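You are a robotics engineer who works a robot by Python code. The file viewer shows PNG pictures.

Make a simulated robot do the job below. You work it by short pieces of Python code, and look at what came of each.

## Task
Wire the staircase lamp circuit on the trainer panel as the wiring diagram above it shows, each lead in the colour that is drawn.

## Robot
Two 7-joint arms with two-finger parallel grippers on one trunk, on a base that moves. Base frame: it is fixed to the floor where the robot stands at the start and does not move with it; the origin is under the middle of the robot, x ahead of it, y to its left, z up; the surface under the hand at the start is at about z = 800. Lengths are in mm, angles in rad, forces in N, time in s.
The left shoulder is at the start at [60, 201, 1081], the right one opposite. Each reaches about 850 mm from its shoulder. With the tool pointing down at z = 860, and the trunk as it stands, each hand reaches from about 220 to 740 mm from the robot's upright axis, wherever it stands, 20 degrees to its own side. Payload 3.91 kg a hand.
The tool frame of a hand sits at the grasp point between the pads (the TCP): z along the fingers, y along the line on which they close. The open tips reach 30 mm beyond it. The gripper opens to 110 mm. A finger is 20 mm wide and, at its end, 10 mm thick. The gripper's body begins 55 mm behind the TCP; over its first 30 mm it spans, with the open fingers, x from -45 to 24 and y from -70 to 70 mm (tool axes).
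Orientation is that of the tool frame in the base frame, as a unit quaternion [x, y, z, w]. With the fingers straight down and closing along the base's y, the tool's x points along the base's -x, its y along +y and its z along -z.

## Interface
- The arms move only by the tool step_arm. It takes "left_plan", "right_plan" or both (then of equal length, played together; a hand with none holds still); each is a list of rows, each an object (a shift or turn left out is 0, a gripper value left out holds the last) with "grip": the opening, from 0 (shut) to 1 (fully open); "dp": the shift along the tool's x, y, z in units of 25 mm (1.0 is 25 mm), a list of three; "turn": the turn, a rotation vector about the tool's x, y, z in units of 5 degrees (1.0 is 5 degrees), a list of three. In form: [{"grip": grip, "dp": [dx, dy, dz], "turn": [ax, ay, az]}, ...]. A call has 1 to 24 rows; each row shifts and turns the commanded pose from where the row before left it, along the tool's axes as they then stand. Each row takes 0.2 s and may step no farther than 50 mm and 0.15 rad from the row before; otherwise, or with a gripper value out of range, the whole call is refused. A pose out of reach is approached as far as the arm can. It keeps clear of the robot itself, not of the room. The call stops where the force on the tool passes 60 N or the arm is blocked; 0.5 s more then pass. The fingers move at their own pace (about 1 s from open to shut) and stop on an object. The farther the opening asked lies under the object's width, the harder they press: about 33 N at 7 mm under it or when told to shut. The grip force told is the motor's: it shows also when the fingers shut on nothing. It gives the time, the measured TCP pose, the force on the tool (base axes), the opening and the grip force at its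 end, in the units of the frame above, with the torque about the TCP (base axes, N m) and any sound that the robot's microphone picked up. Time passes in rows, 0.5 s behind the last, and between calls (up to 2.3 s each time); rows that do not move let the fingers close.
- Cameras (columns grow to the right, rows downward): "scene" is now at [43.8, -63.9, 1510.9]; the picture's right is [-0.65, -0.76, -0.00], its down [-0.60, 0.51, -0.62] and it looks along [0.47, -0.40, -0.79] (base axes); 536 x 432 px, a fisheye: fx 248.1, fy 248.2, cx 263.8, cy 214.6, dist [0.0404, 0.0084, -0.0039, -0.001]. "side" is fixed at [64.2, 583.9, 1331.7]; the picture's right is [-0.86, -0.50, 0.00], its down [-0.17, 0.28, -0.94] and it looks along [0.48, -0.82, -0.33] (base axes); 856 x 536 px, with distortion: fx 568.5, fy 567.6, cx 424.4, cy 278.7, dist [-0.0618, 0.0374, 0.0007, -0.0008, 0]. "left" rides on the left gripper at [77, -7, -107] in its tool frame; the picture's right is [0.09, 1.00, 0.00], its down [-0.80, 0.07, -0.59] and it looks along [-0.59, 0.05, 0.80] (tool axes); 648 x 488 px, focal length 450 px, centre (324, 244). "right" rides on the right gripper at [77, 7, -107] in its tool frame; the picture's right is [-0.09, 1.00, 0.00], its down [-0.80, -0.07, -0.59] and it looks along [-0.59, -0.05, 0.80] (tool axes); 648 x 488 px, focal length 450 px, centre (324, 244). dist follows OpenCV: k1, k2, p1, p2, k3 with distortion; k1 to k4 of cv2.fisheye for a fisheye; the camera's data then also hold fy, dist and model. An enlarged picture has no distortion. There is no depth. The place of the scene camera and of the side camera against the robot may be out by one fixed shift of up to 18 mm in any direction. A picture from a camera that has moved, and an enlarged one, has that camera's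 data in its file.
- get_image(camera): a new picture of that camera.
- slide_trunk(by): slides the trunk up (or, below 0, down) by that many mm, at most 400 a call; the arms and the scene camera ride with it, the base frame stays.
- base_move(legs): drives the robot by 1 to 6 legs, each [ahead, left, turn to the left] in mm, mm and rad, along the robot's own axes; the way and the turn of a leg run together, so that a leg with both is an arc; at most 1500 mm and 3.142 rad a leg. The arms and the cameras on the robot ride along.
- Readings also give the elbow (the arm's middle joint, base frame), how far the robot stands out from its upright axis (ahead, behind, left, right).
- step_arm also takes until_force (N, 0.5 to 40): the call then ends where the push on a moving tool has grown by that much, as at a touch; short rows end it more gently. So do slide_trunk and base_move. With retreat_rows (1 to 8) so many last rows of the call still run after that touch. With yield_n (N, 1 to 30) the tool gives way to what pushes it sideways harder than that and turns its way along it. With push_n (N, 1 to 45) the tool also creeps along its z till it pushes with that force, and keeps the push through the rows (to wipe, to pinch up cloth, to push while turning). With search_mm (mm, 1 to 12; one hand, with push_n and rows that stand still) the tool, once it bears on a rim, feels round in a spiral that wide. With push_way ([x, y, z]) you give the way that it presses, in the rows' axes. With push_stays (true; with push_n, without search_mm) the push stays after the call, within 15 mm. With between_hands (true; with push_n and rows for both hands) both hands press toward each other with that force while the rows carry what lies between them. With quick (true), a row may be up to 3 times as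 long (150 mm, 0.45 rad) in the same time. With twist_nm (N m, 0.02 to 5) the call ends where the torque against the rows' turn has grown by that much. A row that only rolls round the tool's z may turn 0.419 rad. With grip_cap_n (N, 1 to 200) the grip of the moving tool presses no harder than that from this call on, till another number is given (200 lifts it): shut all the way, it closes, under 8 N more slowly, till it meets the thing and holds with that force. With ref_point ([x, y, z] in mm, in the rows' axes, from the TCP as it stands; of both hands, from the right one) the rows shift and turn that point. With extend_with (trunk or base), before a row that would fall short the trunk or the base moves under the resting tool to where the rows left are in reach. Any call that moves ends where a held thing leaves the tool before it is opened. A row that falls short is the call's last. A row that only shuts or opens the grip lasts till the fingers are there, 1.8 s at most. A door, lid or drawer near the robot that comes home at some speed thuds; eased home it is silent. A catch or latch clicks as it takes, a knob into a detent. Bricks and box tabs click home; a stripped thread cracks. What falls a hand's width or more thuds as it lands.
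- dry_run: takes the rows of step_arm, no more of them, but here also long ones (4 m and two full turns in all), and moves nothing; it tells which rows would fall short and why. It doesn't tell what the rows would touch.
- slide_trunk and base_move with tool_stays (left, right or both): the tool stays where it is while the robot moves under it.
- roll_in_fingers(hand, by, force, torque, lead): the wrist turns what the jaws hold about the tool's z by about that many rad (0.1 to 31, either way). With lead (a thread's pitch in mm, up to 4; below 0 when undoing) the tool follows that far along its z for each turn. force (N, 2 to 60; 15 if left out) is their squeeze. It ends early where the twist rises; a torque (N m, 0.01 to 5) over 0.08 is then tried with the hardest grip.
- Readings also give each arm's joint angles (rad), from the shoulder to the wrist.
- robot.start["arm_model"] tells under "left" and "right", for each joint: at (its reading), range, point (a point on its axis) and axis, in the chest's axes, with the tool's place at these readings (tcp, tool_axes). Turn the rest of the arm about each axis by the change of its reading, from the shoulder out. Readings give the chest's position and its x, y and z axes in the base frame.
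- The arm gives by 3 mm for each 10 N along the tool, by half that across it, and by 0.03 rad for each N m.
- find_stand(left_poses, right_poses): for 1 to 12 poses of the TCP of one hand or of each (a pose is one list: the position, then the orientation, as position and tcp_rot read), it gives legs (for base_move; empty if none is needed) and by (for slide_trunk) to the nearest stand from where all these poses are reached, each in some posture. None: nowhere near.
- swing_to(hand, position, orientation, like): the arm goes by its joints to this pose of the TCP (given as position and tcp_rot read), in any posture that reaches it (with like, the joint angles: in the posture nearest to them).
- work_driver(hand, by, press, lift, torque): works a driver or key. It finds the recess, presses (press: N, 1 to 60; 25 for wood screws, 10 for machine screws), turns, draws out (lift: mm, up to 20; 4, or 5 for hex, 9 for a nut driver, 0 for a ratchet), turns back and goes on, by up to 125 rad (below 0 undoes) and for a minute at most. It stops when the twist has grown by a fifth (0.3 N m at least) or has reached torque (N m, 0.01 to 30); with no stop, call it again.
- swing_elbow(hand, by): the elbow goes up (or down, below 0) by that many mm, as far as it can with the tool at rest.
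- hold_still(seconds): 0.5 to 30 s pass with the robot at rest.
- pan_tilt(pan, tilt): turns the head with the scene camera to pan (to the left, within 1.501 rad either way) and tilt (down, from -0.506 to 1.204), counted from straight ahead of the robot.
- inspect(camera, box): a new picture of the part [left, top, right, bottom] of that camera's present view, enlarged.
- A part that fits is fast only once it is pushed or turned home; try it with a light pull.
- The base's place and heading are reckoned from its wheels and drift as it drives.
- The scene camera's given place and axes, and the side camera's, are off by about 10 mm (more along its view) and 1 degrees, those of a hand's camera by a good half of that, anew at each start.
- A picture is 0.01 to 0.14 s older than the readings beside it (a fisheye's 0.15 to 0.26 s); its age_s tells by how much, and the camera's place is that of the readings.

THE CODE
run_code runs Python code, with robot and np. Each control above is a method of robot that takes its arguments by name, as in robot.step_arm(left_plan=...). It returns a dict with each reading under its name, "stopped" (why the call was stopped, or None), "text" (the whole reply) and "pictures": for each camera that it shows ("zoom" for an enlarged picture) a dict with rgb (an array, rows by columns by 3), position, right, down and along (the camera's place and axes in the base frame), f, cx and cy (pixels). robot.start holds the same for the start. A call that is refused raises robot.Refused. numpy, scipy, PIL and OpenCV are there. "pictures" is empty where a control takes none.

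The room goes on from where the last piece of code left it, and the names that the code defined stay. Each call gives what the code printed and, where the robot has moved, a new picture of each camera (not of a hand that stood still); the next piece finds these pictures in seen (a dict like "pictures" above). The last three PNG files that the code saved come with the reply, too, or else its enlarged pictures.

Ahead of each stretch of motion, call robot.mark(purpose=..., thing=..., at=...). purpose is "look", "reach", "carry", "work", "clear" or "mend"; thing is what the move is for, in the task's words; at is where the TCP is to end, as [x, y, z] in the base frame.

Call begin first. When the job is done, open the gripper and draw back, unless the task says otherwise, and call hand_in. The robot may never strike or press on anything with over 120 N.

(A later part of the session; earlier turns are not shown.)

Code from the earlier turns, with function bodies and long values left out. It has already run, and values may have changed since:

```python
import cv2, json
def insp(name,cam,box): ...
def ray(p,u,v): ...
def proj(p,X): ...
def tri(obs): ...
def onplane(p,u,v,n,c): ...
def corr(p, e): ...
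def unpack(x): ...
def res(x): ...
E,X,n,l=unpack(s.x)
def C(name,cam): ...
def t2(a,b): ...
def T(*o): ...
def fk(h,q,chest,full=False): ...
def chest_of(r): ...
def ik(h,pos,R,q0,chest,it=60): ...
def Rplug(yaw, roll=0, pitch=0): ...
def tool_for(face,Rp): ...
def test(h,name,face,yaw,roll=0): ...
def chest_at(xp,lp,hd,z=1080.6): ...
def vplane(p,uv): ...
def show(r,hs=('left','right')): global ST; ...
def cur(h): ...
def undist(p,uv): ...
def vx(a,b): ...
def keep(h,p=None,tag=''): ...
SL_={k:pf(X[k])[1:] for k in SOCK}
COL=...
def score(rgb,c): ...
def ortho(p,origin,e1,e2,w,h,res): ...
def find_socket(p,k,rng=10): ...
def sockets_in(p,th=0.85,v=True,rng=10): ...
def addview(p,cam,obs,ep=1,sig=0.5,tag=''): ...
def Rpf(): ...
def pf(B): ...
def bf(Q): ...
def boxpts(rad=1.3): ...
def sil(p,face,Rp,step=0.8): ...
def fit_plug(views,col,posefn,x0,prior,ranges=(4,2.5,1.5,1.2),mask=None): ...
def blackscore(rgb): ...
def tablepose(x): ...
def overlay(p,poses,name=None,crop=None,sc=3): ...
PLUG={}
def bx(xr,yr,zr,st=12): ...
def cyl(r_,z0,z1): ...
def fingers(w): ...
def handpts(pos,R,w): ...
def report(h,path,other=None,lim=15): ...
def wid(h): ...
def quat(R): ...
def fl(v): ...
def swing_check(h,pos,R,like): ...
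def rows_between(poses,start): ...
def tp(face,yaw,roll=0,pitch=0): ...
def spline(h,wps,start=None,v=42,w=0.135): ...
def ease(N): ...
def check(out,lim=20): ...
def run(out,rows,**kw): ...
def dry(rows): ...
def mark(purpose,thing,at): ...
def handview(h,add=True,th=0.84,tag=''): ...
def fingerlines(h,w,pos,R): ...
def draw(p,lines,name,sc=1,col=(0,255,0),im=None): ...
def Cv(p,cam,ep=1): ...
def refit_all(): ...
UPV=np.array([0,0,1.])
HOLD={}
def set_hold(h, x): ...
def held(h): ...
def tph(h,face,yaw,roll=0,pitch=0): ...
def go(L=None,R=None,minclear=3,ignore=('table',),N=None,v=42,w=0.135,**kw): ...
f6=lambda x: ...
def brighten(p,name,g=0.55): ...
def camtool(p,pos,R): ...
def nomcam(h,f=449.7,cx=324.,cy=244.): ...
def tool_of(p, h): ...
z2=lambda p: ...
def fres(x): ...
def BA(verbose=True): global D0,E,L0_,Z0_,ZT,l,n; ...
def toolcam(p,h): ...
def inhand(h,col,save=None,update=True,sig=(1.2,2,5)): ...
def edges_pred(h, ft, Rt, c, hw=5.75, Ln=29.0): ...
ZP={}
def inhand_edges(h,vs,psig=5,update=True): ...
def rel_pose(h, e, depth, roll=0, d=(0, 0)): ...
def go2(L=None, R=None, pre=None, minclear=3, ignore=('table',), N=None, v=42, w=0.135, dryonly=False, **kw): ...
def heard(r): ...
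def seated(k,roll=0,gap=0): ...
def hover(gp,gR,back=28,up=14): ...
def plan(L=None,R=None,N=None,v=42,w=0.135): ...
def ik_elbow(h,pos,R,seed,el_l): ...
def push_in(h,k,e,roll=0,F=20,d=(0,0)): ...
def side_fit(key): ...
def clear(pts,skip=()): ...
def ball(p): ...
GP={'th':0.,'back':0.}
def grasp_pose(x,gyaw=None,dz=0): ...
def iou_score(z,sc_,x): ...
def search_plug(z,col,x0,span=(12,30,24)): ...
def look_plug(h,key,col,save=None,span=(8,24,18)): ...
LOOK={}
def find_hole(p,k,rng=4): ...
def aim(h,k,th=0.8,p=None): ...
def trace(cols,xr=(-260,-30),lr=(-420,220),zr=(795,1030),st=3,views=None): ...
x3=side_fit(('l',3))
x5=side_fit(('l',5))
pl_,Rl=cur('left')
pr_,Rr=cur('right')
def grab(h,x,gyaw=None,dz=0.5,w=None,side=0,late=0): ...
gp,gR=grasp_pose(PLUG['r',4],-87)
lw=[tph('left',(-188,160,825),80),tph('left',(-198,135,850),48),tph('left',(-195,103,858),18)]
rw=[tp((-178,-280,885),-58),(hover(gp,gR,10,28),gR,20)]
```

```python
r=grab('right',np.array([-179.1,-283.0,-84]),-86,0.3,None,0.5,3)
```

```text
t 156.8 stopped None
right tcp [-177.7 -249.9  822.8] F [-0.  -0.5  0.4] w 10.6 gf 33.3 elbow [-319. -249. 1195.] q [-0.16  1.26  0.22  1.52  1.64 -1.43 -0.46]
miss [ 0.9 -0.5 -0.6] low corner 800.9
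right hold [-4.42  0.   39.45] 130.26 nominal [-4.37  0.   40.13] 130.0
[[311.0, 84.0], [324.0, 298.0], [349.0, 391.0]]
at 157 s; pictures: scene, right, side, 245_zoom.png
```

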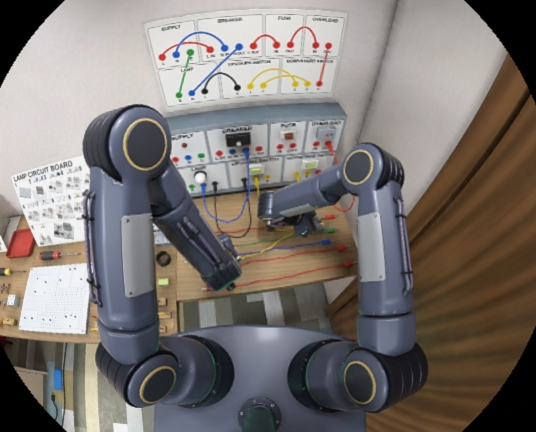

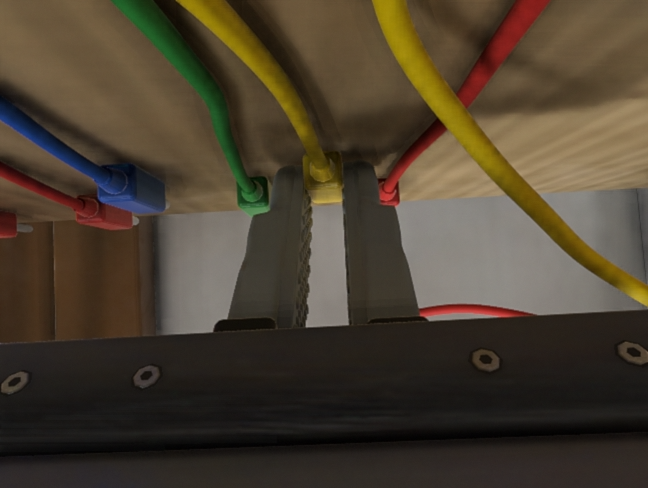

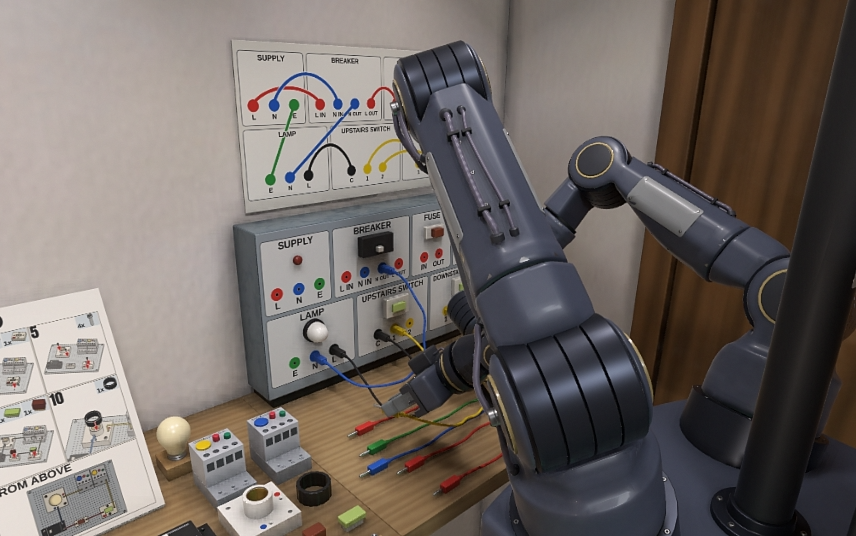

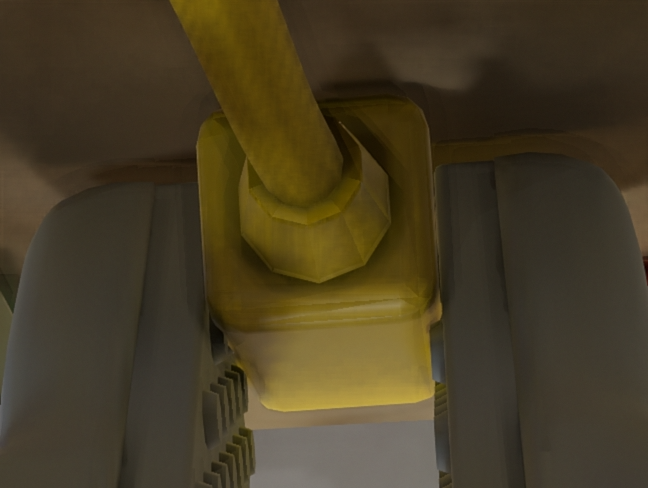

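```python
inhand_edges('right',[103,318,407])
rw=[tph('right',(-182,-281,828),-80),tph('right',(-185,-270,862),-42),tph('right',(-135,-264,878),-4),tph('right',(-38,*SL_['D2']),0)+(None,4)]
lw=[tph('left',(-207,20,880),6),tph('left',(-203,-85,885),0),tph('left',(-130,-120,880),0),tph('left',(-40,*SL_['U2']),0)]
mark('carry','second yellow lead to upstairs 2 and downstairs 2',tph('right',(0,*SL_['D2']),0)[0])
LAG={'left':5};r=go2(L=lw,R=rw,v=35);LAG={}
er=aim('right','D2');el=aim('left','U2')
```

```text
right along,up,nose-down [0.04 0.99 0.03] pred [[312.0, 103.0], [325.0, 318.0], [350.0, 407.0]]
left clearances {'other': (-0.9, 12)}
right clearances {'other': (-0.9, 12)}
t 161.7 stopped None
left tcp [ -76.3 -120.   894.2] F [-0.2  0.6  0. ] w 10.7 gf 33.3 elbow [-309.   69. 1266.] q [-0.47  1.11  0.07  1.59 -1.86  0.82  2.18]
right tcp [ -72.3 -261.5  889. ] F [ 0.   0.2 -0.4] w 10.6 gf 33.2 elbow [-400. -344. 1276.] q [ 0.09  0.88  0.1   1.78  0.31 -0.4  -0.75]
left rows 22 miss [-2.7 -0.8  1.2] [ 0.18  0.18 -0.18]
right rows 22 miss [-1.3 -0.2 -1.9] [ 0.05 -0.25 -0.17]
NO SOCKET SEEN
D2 seen [] face rel. socket (picture) [-38.91  -1.36  -2.95] (reading) [-39.22  -0.32  -1.75]
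NO SOCKET SEEN
U2 seen [] face rel. socket (picture) [-42.37  -1.02  -1.99] (reading) [-42.8   -0.8    1.09]
at 162 s; pictures: scene, right, left, side
```

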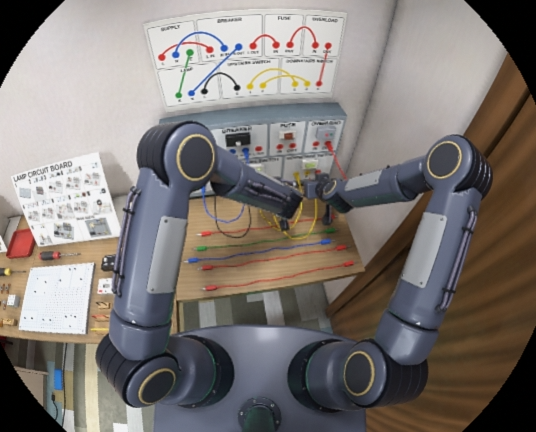

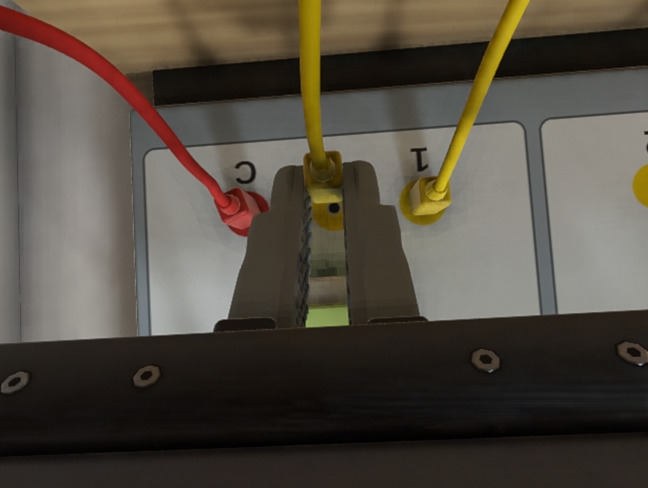

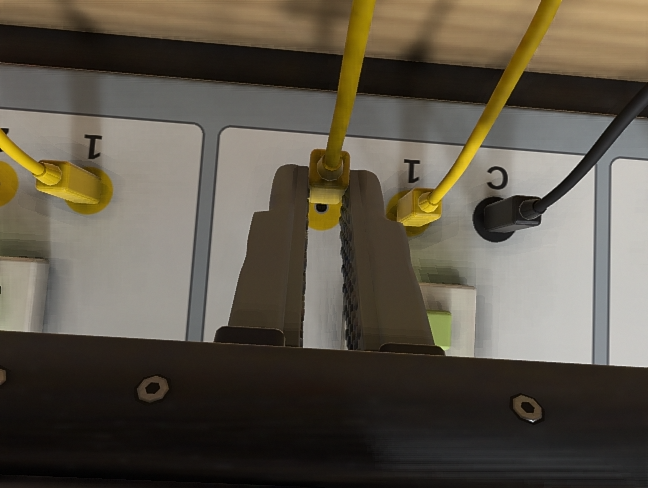

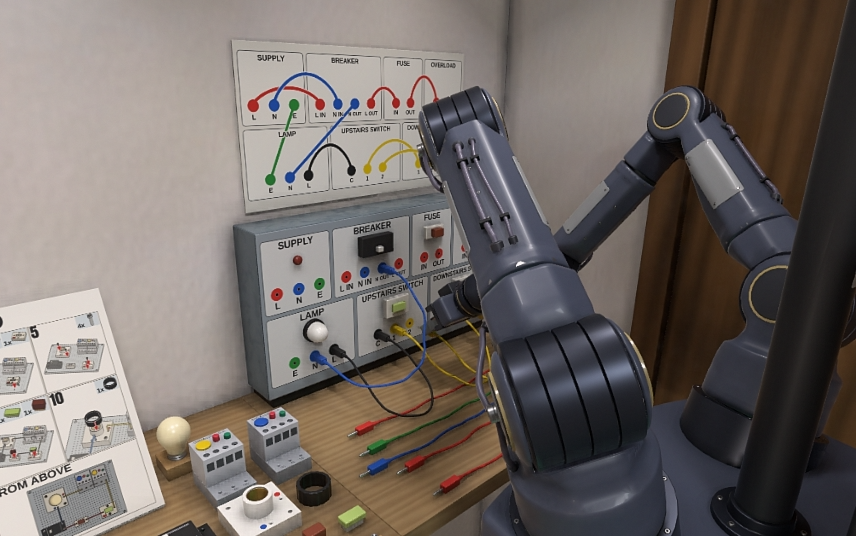

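```python
def own_hole(h,k,save=None):
    p=robot.inspect(camera=h,box=[270,160,378,241])['pictures']['zoom'];c=Cv(p,h)
    res=.1;rng=5;img,A,B=ortho(c,bf([0,*SL_[k]]),-l,-UPV,2*(rng+4.5),2*(rng+4.5),res)
    sc_=score(img,COL[k]).astype(np.float32)
    g=(np.arange(90)-44.5)*res;GX,GY=np.meshgrid(g,g);rr=np.hypot(GX,GY);t=np.clip((rr-3.3)/.5+.5,0,1).astype(np.float32)
    m=((rr<4.2)&(GY<-0.8)).astype(np.float32)
    cc=np.nan_to_num(cv2.matchTemplate(sc_,t,cv2.TM_CCOEFF_NORMED,mask=m),nan=0,posinf=0,neginf=0);j,i=np.unravel_index(cc.argmax(),cc.shape)
    off=-np.array([i-(cc.shape[1]-1)/2,j-(cc.shape[0]-1)/2])*res
    tp_,tR=tool_of(p,h);ft,Rt=HOLD[h];face=pf(tp_+tR@ft);face[0]=(face[0]+2*pf(held(h)[0])[0])/3
    e=face-np.r_[0,SL_[k]+off];print(k,'hole off',off,round(float(cc[j,i]),2),'face rel socket',e)
    if save:
        sk=bf([0,*(SL_[k]+off)]);draw(c,[np.array([sk+r_*(np.cos(a)*l+np.sin(a)*UPV) for a in np.linspace(0,6.3,40)]) for r_ in(3.3,11)],save)
    return e
er=own_hole('right','D2','o1.png');el=own_hole('left','U2','o2.png')
```

```text
D2 hole off [-0.3 -0.6] 0.95 face rel socket [-38.91  -1.06  -2.35]
U2 hole off [ 0.2 -1.9] 0.96 face rel socket [-42.37  -1.22  -0.09]
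at 162 s; pictures: o1.png, o2.png
```

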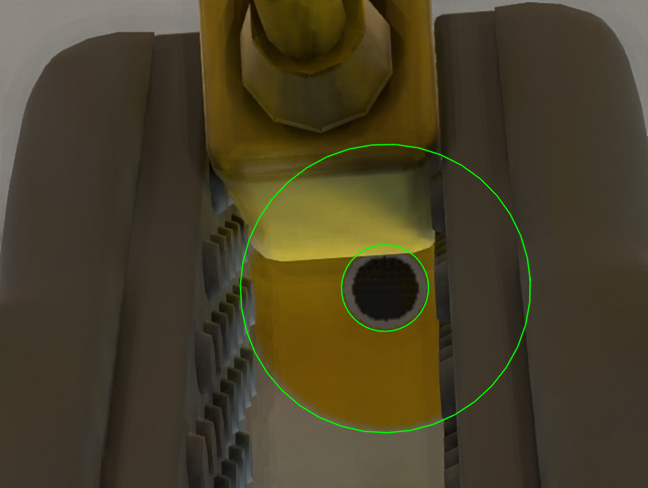

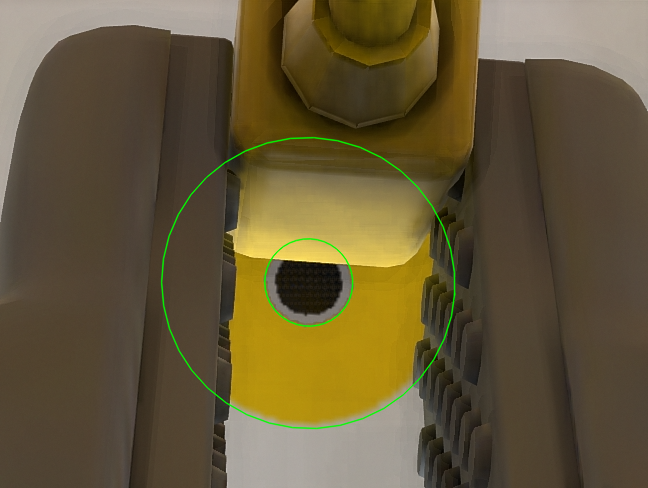

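```python
ok=push_in('right','D2',er,d=(0,0.3))
if ok:
    el=own_hole('left','U2');ok=push_in('left','U2',el,d=(0,0.2))
```

```text
t 165.8 stopped stopped in row 18 (right hand): the force on the tool changed by as much as was asked; the commanded pose now lies on the row's line, as far along as the tool got
right tcp [ -33.2 -261.1  891.8] F [-5.3 -1.2  0.1] w 10.6 gf 33.1 elbow [-380. -315. 1270.] q [-0.01  0.93  0.01  1.62  0.41 -0.28 -0.78]
D2 face rel socket [-0.39 -0.01  0.52] ['heard: snap']
U2 hole off [ 0.2 -1.9] 0.97 face rel socket [-42.22  -0.99  -0.21]
t 169.9 stopped stopped in row 17 (left hand): the force on the tool changed by as much as was asked; the commanded pose now lies on the row's line, as far along as the tool got
left tcp [ -35.1 -119.8  893.9] F [-3.4  0.5 -0.9] w 10.7 gf 32.9 elbow [-293.   74. 1255.] q [-0.42  1.15  0.06  1.45 -1.81  0.77  2.05]
U2 face rel socket [-1.69 -0.48  0.61] ['heard: snap']
at 170 s; pictures: scene, right, left, side, 255_zoom.png
```

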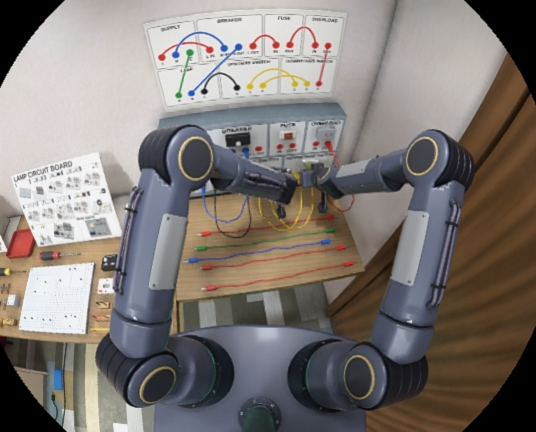

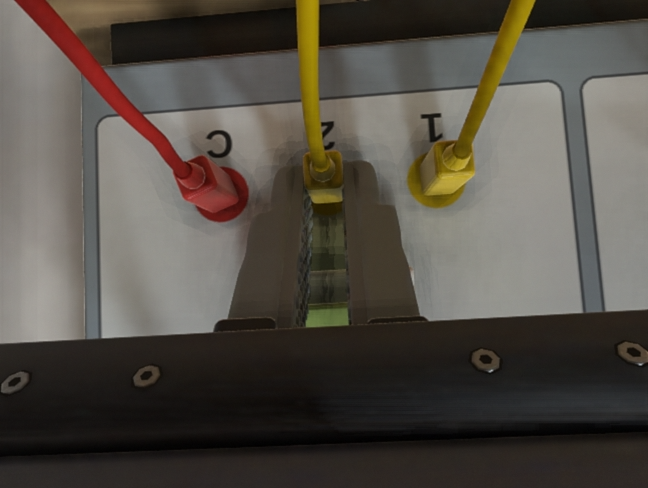

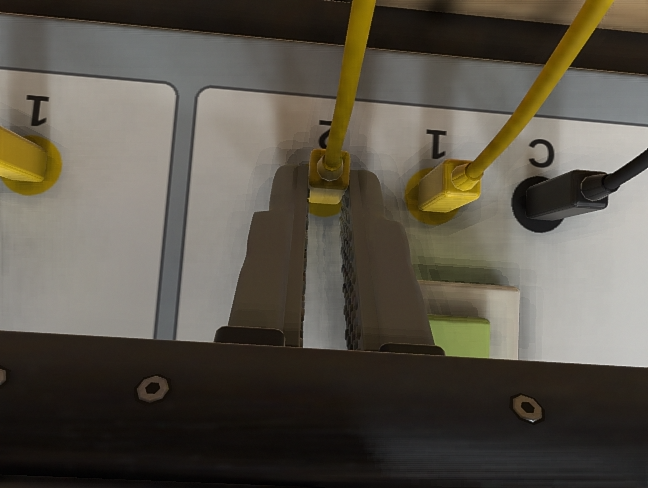

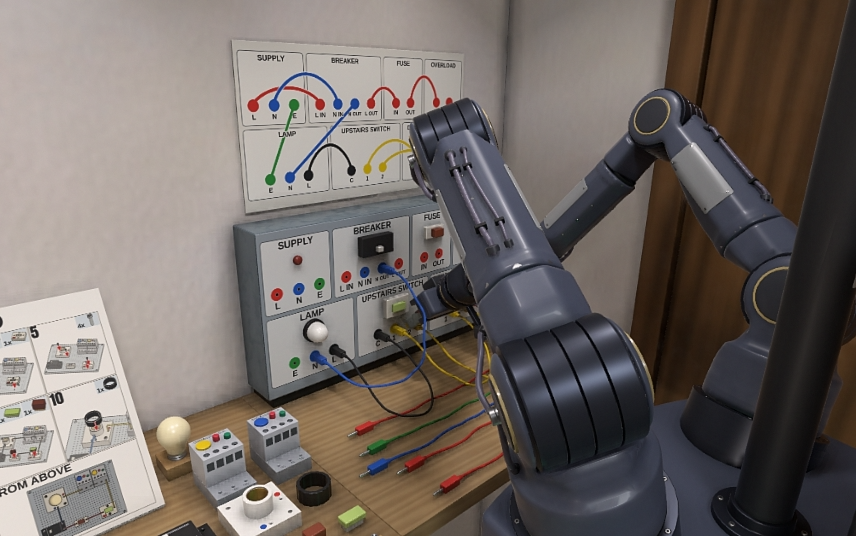

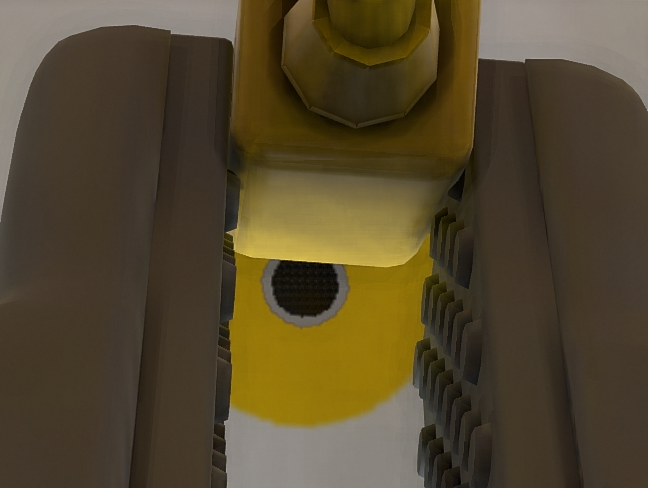

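```python
x3=side_fit(('l',3));PLUG['l',3]=x3+[-1.2,.3,0]
GP.update(th=0,back=0.5)
pl_,Rl=cur('left');pr_,Rr=cur('right');gp,gR=grasp_pose(PLUG['l',3],70)
hp=gp+UPV*30-gR[:,2]*12-n*10
lw=[(pl_-Rl[:,2]*45,Rl),tp((-150,-110,945),3),tp((-208,0,925),25),tp((-200,95,865),60),(hp,gR,32)]
rw=[(pr_-Rr[:,2]*45,Rr),tp((-120,-270,945),-5),tp((-170,-285,935),-22)]
mark('reach','left plug of the near red lead',gp)
r=go2(L=lw,R=rw,pre={'left':24,'right':24},v=38,minclear=2)
x,dd=look_plug('left',('l',3),'red','o1.png',(4,8,6))
```

```text
('l', 3) [-150.24  122.74   90.16] (array([-149.32,  122.41,   90.16]), [88], 0.021990701537689117, np.float64(-0.3495282125028999))
left clearances {'upsw': (4.9, 0), 'plugU1': (11.7, 0), 'plugU2': (4.5, 0), 'other': (-22.5, 6)}
right clearances {'dnsw': (5.2, 0), 'plugDC': (11.2, 0), 'plugD1': (10.8, 0), 'plugD2': (4.7, 0), 'other': (-22.5, 6)}
Traceback (most recent call last):
  File "code87", line 9, in <module>
    r=go2(L=lw,R=rw,pre={'left':24,'right':24},v=38,minclear=2)
  File "code46", line 16, in go2
    if bad: raise RuntimeError(f'not moved: {h} row {i} {bad}')
            ^^^^^^^^^^^^^^^^^^^^^^^^^^^^^^^^^^^^^^^^^^^^^^^^^^^
RuntimeError: not moved: left row 5 {'other': 1.3}
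at 170 s; pictures: 258_zoom.png
```

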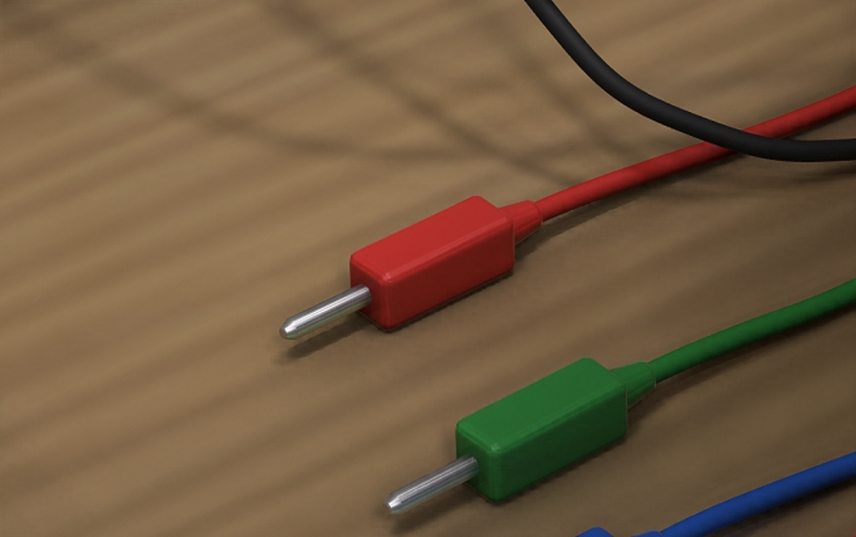

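```python
lw=[(pl_-Rl[:,2]*45,Rl),tp((-150,-105,945),0),tp((-208,10,925),22),tp((-200,95,865),60),(hp,gR,32)]
rw=[(pr_-Rr[:,2]*45,Rr),tp((-140,-280,935),0)]
r=go2(L=lw,R=rw,pre={'left':24,'right':24},v=38,minclear=2)
x,dd=look_plug('left',('l',3),'red','o1.png',(4,8,6))
```

```text
left clearances {'upsw': (5.1, 0), 'plugU1': (11.7, 0), 'plugU2': (4.6, 0), 'other': (3.1, 1)}
right clearances {'dnsw': (4.6, 0), 'plugDC': (11.2, 0), 'plugD1': (10.8, 0), 'plugD2': (4.8, 0), 'other': (3.1, 1)}
t 175.4 stopped None
left tcp [-166.7   81.6  858.3] F [ 0.2  0.2 -0.3] w 31.7 gf 0.1 elbow [-293.   84. 1258.] q [-0.4   1.12 -0.02  1.69 -1.21  1.29  2.75]
right tcp [-174.4 -278.2  956. ] F [-0.4 -0.   0. ] w 23.5 gf 0.0 elbow [-494. -352. 1344.] q [ 0.14  0.52  0.11  2.15  0.25 -0.41 -0.68]
left rows 18 miss [ 2.4  0.6 -2.5] [-0.16 -0.33 -0.11]
right rows 18 miss [-0.9  1.8 -1.5] [-0.12 -0.25 -0.25]
('l', 3) was [-150.52  122.71   90.16] now [-150.34  125.23   90.31] 0.82 [79] 0.08 reading-picture [ 1.22 -0.08 -0.21]
at 175 s; pictures: scene, right, left, side, o1.png
```

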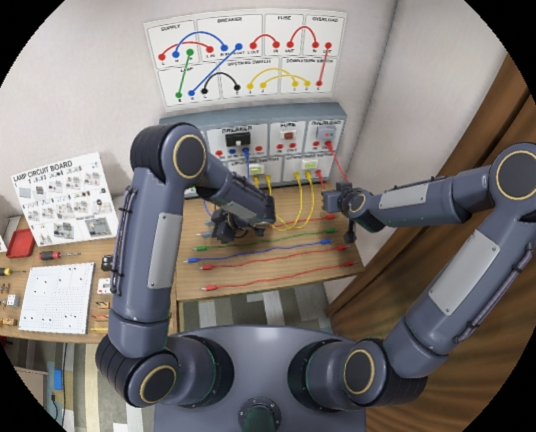

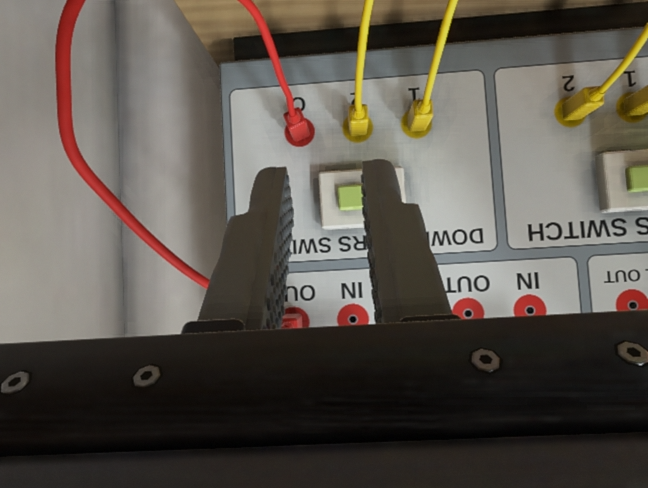

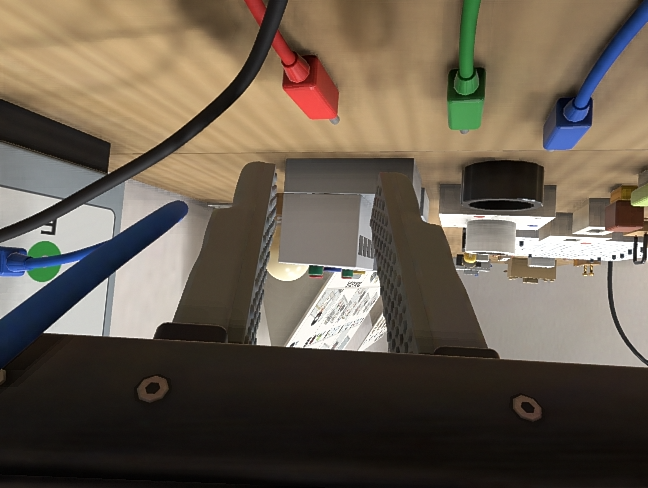

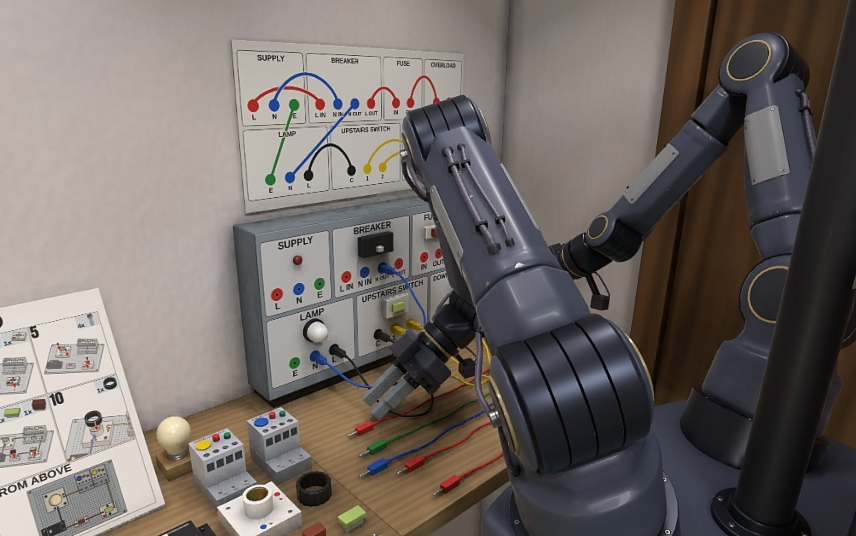

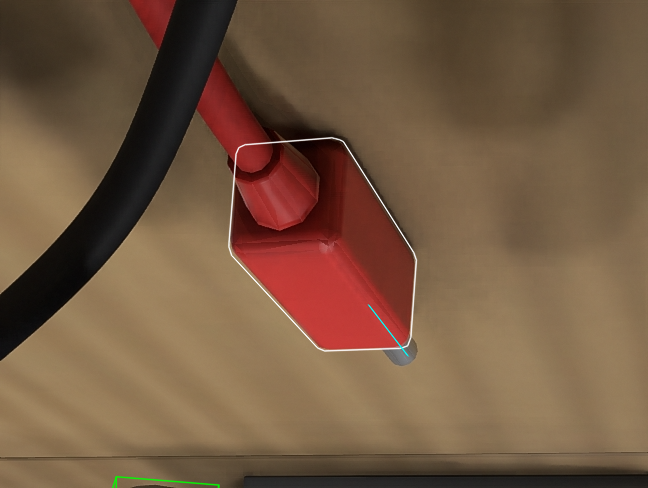

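```python
r=grab('left',np.array([-149.8,123.8,90.2]),71,0.5,31.7)
```

```text
t 177.6 stopped None
left tcp [-154.8   89.5  824.2] F [ 0.3 -1.   1.6] w 10.9 gf 33.1 elbow [-279.   75. 1229.] q [-0.36  1.21 -0.06  1.62 -1.23  1.25  2.76]
miss [ 0.2 -1.1  0.6] low corner 802.4
left hold [-4.49  0.   41.99] 129.94 nominal [-4.37  0.   40.13] 130.0
[[367.0, 89.0], [352.0, 311.0], [319.0, 403.0]]
at 178 s; pictures: scene, left, side, 265_zoom.png
```

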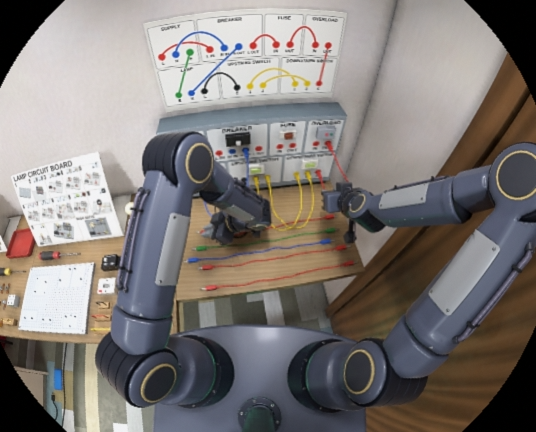

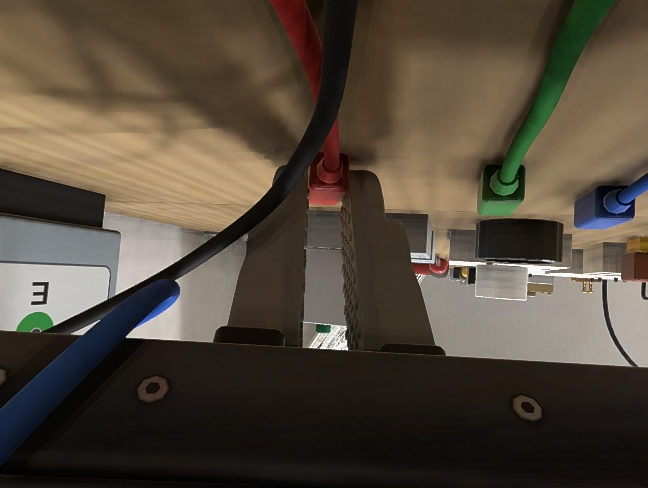

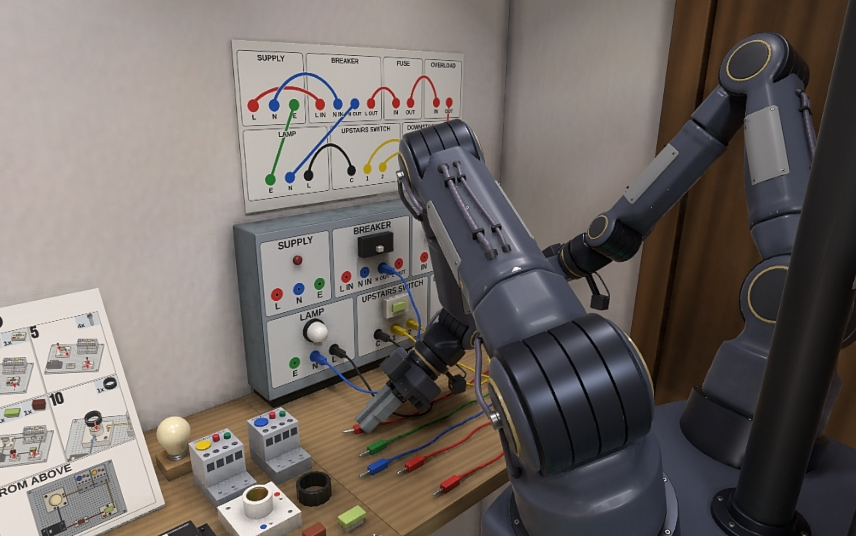

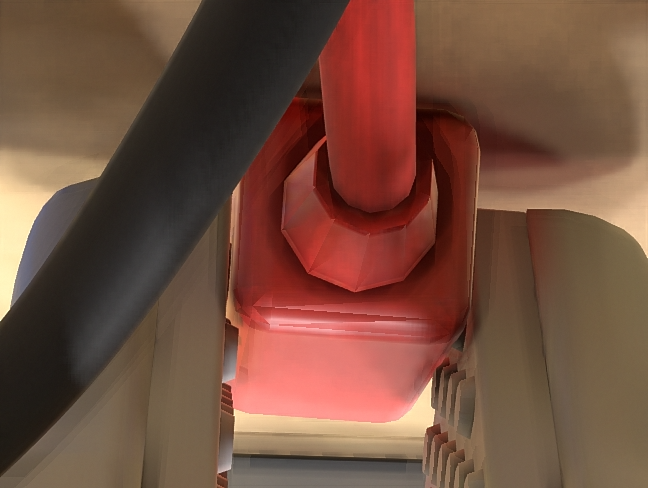

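```python
inhand_edges('left',[104,324,419])
PLUG['r',3]=np.array([-150.8,-327.3,-90.]);gp,gR=grasp_pose(PLUG['r',3],-82)
lw=[tph('left',(-165,116,820),68),tph('left',(-198,92,840),45),tph('left',(-205,62,855),18)]
rw=[tp((-160,-300,895),-42),(hover(gp,gR,12,26),gR,24)]
mark('reach','right plug of the near red lead',gp)
LAG={'right':2};r=go2(L=lw,R=rw,v=35);LAG={}
x,dd=look_plug('right',('r',3),'red','o1.png')
print(PLUG['r',5],fit_plug([Cv(robot.get_image(camera='right')['pictures']['right'],'right')],'green',tablepose,PLUG['r',5],np.array([9,9,20])))
```

```text
left along,up,nose-down [ 0.1   0.81 -0.5 ] pred [[366.0, 104.0], [351.0, 325.0], [318.0, 419.0]]
left clearances {'table': (14.3, 0)}
right clearances {}
t 181.2 stopped None
left tcp [-239.6   52.6  876.7] F [ 0.1  0.2 -0.2] w 10.8 gf 32.8 elbow [-346.   78. 1314.] q [-0.58  0.96 -0.04  2.31 -1.95  1.08  2.94]
right tcp [-154.2 -282.4  856.5] F [-0.3  0.7  0.7] w 23.5 gf 0.1 elbow [-337. -232. 1238.] q [-0.25  1.14  0.02  1.53  1.72 -1.26 -0.61]
left rows 15 miss [-1.3  1.4 -1.2] [0.09 0.2  0.15]
right rows 15 miss [ 0.2  1.9 -0.3] [-0.03 -0.21  0.15]
('r', 3) was [-150.8 -327.3  -90. ] now [-147.82 -315.75  -86.06] 0.86 [79] 0.06 reading-picture [-1.41  0.52  0.2 ]
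[-203.09 -313.99  -89.39] (array([-201.86, -311.54,  -89.85]), [61], 0.07148366794343097, np.float64(-0.6213622921182621))
at 181 s; pictures: scene, right, left, side, o1.png
```

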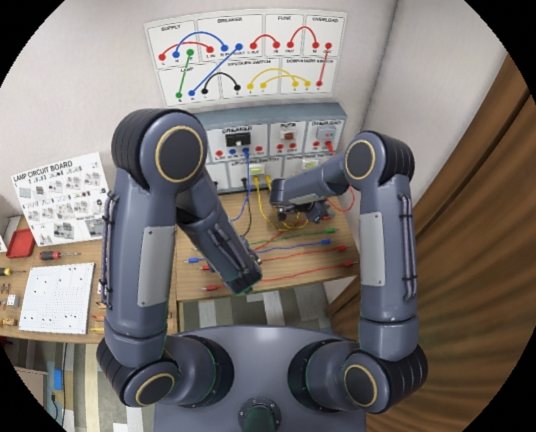

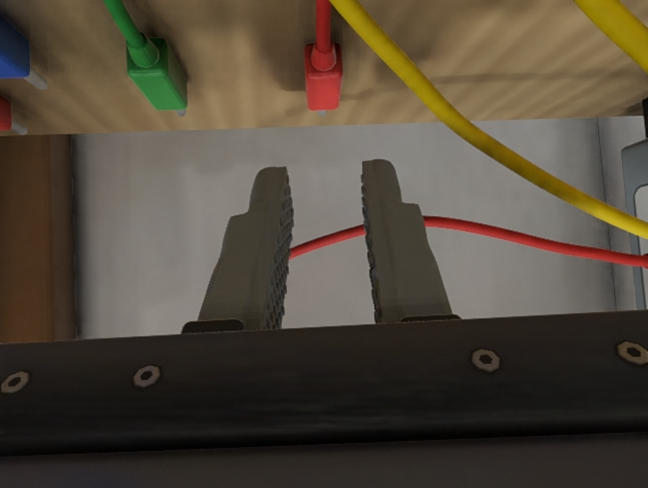

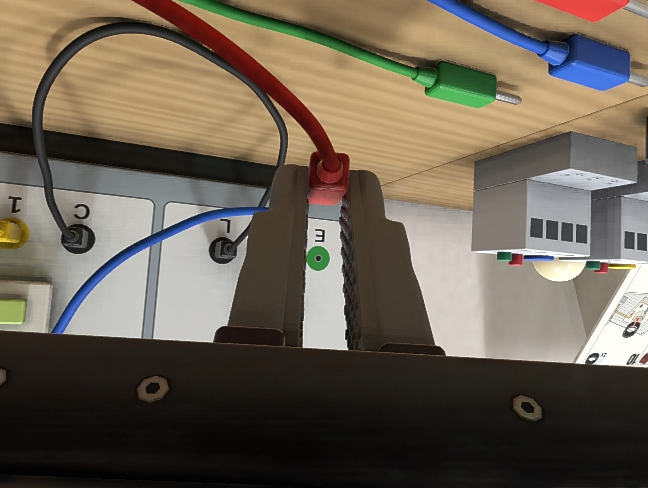

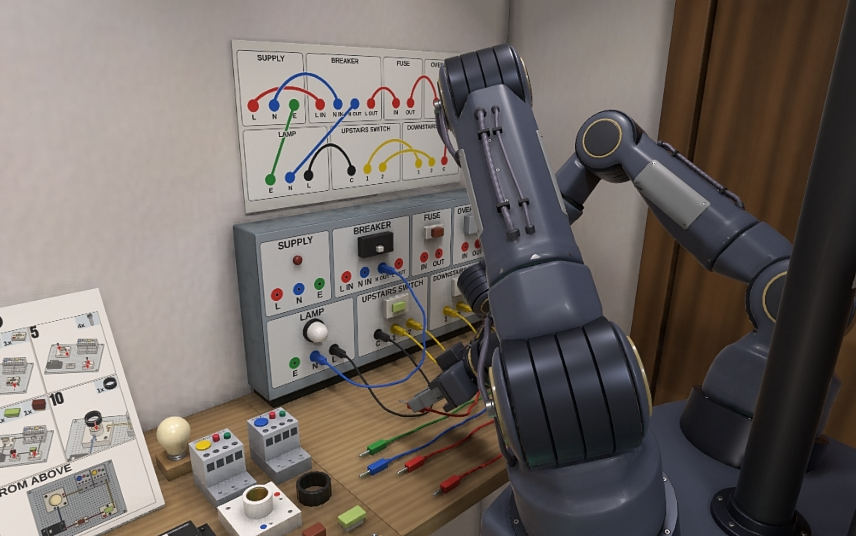

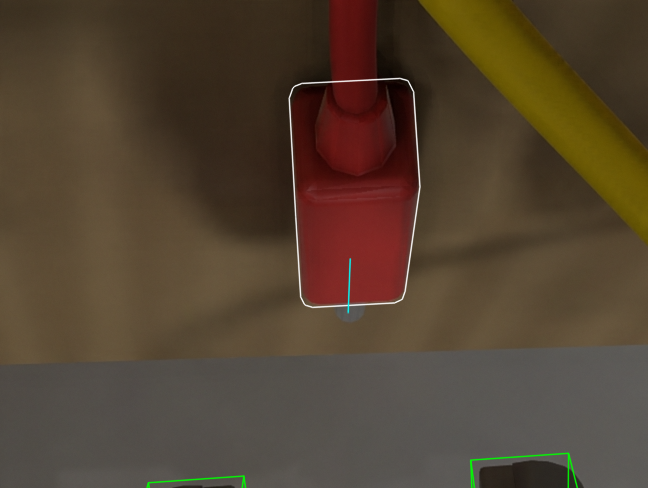

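```python
r=grab('right',np.array([-148.8,-315.4,-86]),-83,0.3)
```

```text
t 183.0 stopped None
right tcp [-151.9 -283.1  825.1] F [0.  0.3 0.1] w 10.5 gf 32.9 elbow [-324. -230. 1210.] q [-0.23  1.22  0.01  1.48  1.71 -1.24 -0.58]
miss [ 0.1 -1.6  1.7] low corner 803.2
right hold [-2.25  0.   40.56] 130.14 nominal [-4.37  0.   40.13] 130.0
[[308.0, 36.0], [320.0, 251.0], [346.0, 351.0]]
at 183 s; pictures: scene, right, side, 274_zoom.png
```

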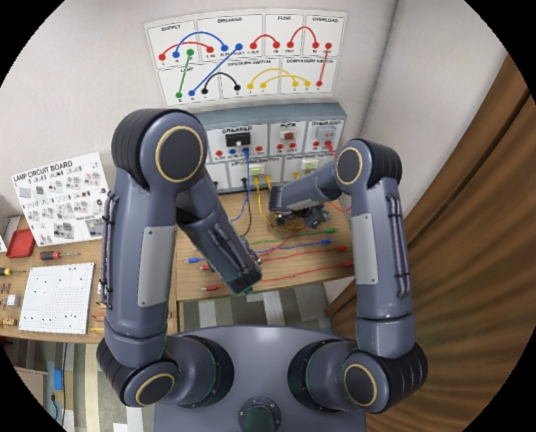

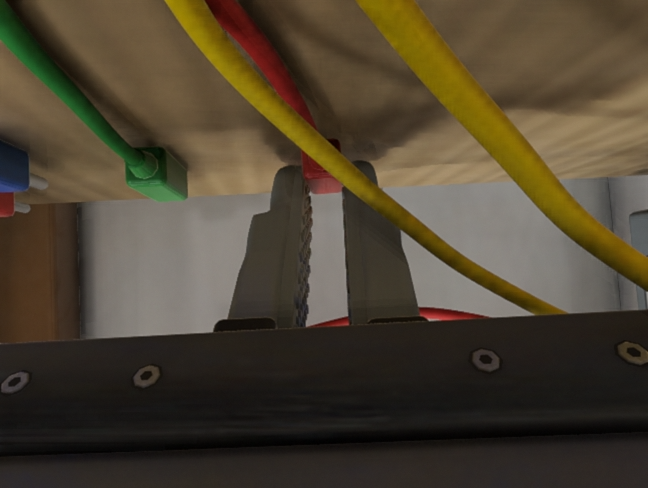

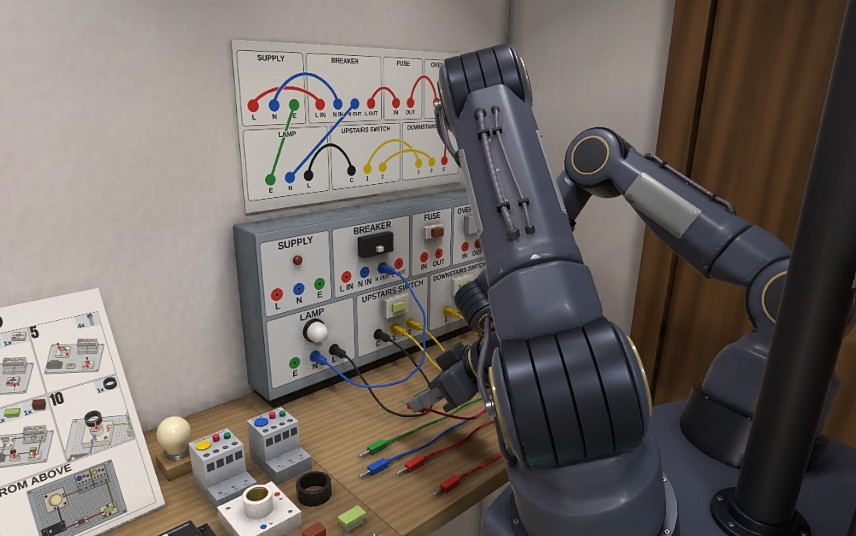

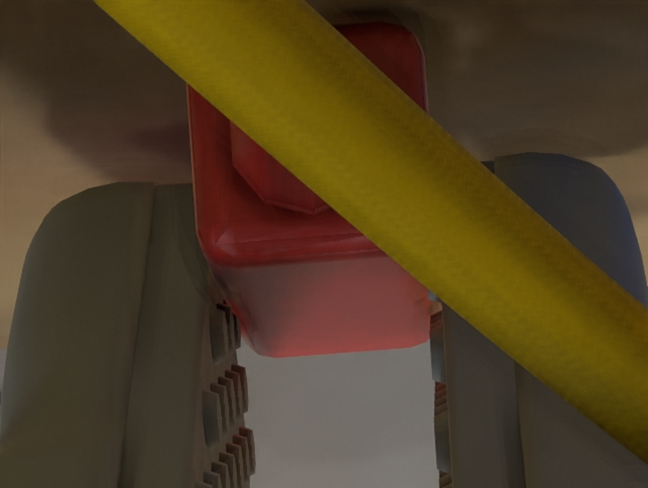

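```python
ft,Rt=HOLD['right'];HOLD['right']=(ft-Rt[:,0]*1.2,Rt)
inhand_edges('right',[28,250,352])
rw=[tph('right',(-160,-314,822),-80),tph('right',(-228,-292,842),-62),tph('right',(-240,-235,895),-32),tph('right',(-160,-170,975),-6),tph('right',(-42,*SL_['FI']),0)]
lw=[tph('left',(-215,55,880),8)+(None,4),tph('left',(-205,30,960),0),tph('left',(-130,0,1020),0)]
mark('carry','near red lead to fuse IN and breaker L OUT',tph('right',(0,*SL_['FI']),0)[0])
r=go2(L=lw,R=rw,v=35)
ZP['right']=robot.inspect(camera='right',box=[270,135,378,216])['pictures']['zoom']
er=aim('right','FI')
```

```text
right along,up,nose-down [-0.21  0.14 -0.55] pred [[306.0, 29.0], [319.0, 246.0], [345.0, 352.0]]
left clearances {}
right clearances {}
t 186.7 stopped None
left tcp [-165.9    0.4 1043.6] F [-0.3  0.2 -0.2] w 10.8 gf 33.0 elbow [-434.  197. 1393.] q [-0.61  0.45 -0.04  2.12 -1.66  0.77  2.02]
right tcp [ -71.8 -156.3 1023.4] F [-0.1  0.2 -0.1] w 10.5 gf 33.3 elbow [-454. -244. 1359.] q [-0.44  0.66 -0.13  1.76  1.4  -0.28 -1.48]
left rows 16 miss [-0.9  0.4  0.7] [ 0.03 -0.31 -0.16]
right rows 16 miss [ 1.  -0.3 -0.8] [ 0.3   0.11 -0.12]
FI seen [('BLO', [-0.7, -0.3], 0.86), ('FO', [-0.8, -0.2], 0.99), ('OI', [-0.5, -0.1], 0.88)] face rel. socket (picture) [-40.68  -0.61  -0.73] (reading) [-41.07  -0.25  -0.84]
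at 187 s; pictures: scene, right, left, side, 278_zoom.png
```

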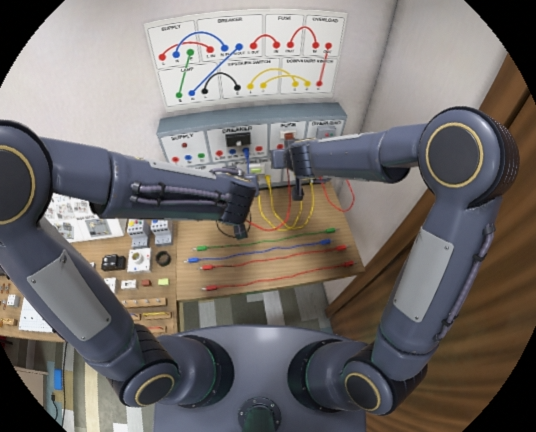

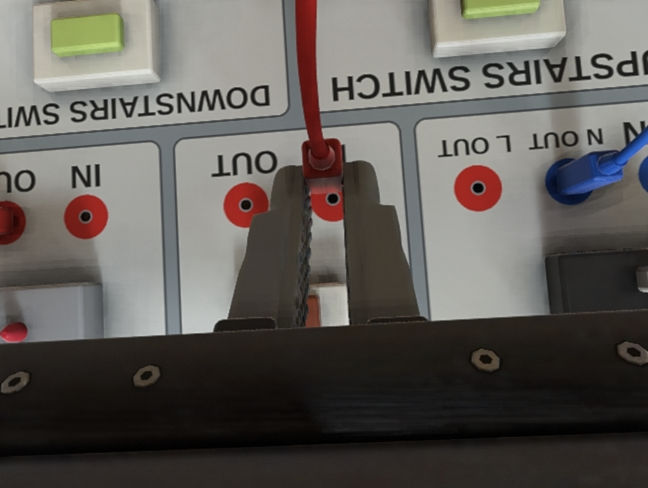

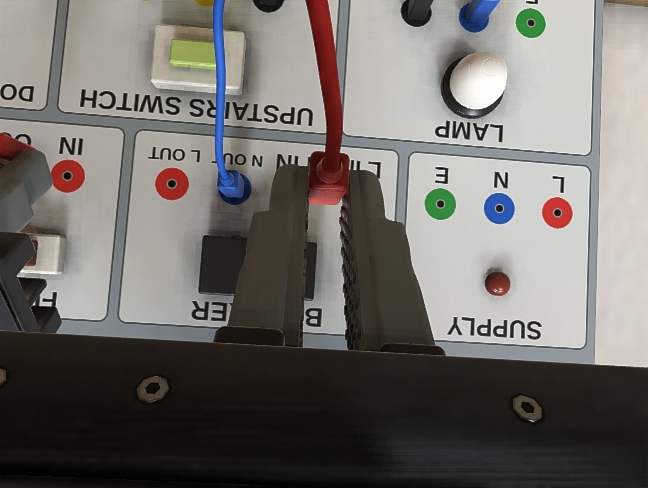

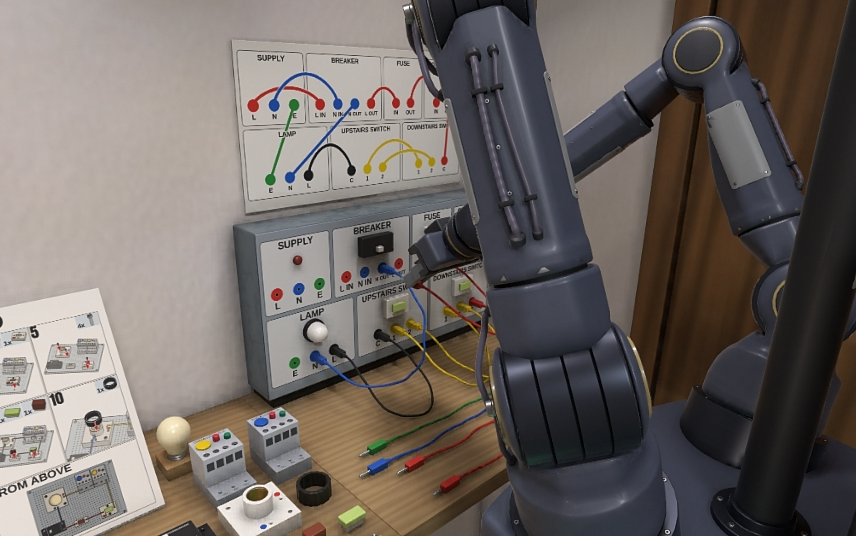

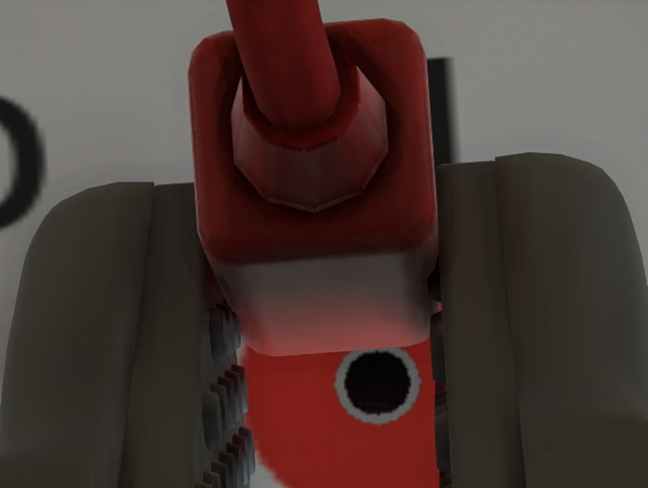

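```python
report('right',[tph('right',(0,*SL_['FI']),0)+(w_,) for w_ in(11,24)],None,20)
ok=push_in('right','FI',er,d=(0,0.3))
c=Cv(insp('a','left',[0,120,120,210]),'left');overlay(c,[seated('FI')],'o1.png',sc=1);
```

```text
right clearances {'fuse': (3.4, 1), 'panel': (1.5, 0)}
t 191.0 stopped stopped in row 19 (right hand): the force on the tool changed by as much as was asked; the commanded pose now lies on the row's line, as far along as the tool got
right tcp [ -29.8 -156.2 1023.4] F [-5.7 -0.1  1.5] w 10.5 gf 32.7 elbow [-424. -248. 1342.] q [-0.38  0.75 -0.07  1.59  1.65 -0.31 -1.78]
FI face rel socket [ 0.86 -0.33 -1.03] ['heard: snap']
a (488, 648, 3) 2428.3 1749.6 670.6
at 191 s; pictures: scene, right, side, o1.png
```

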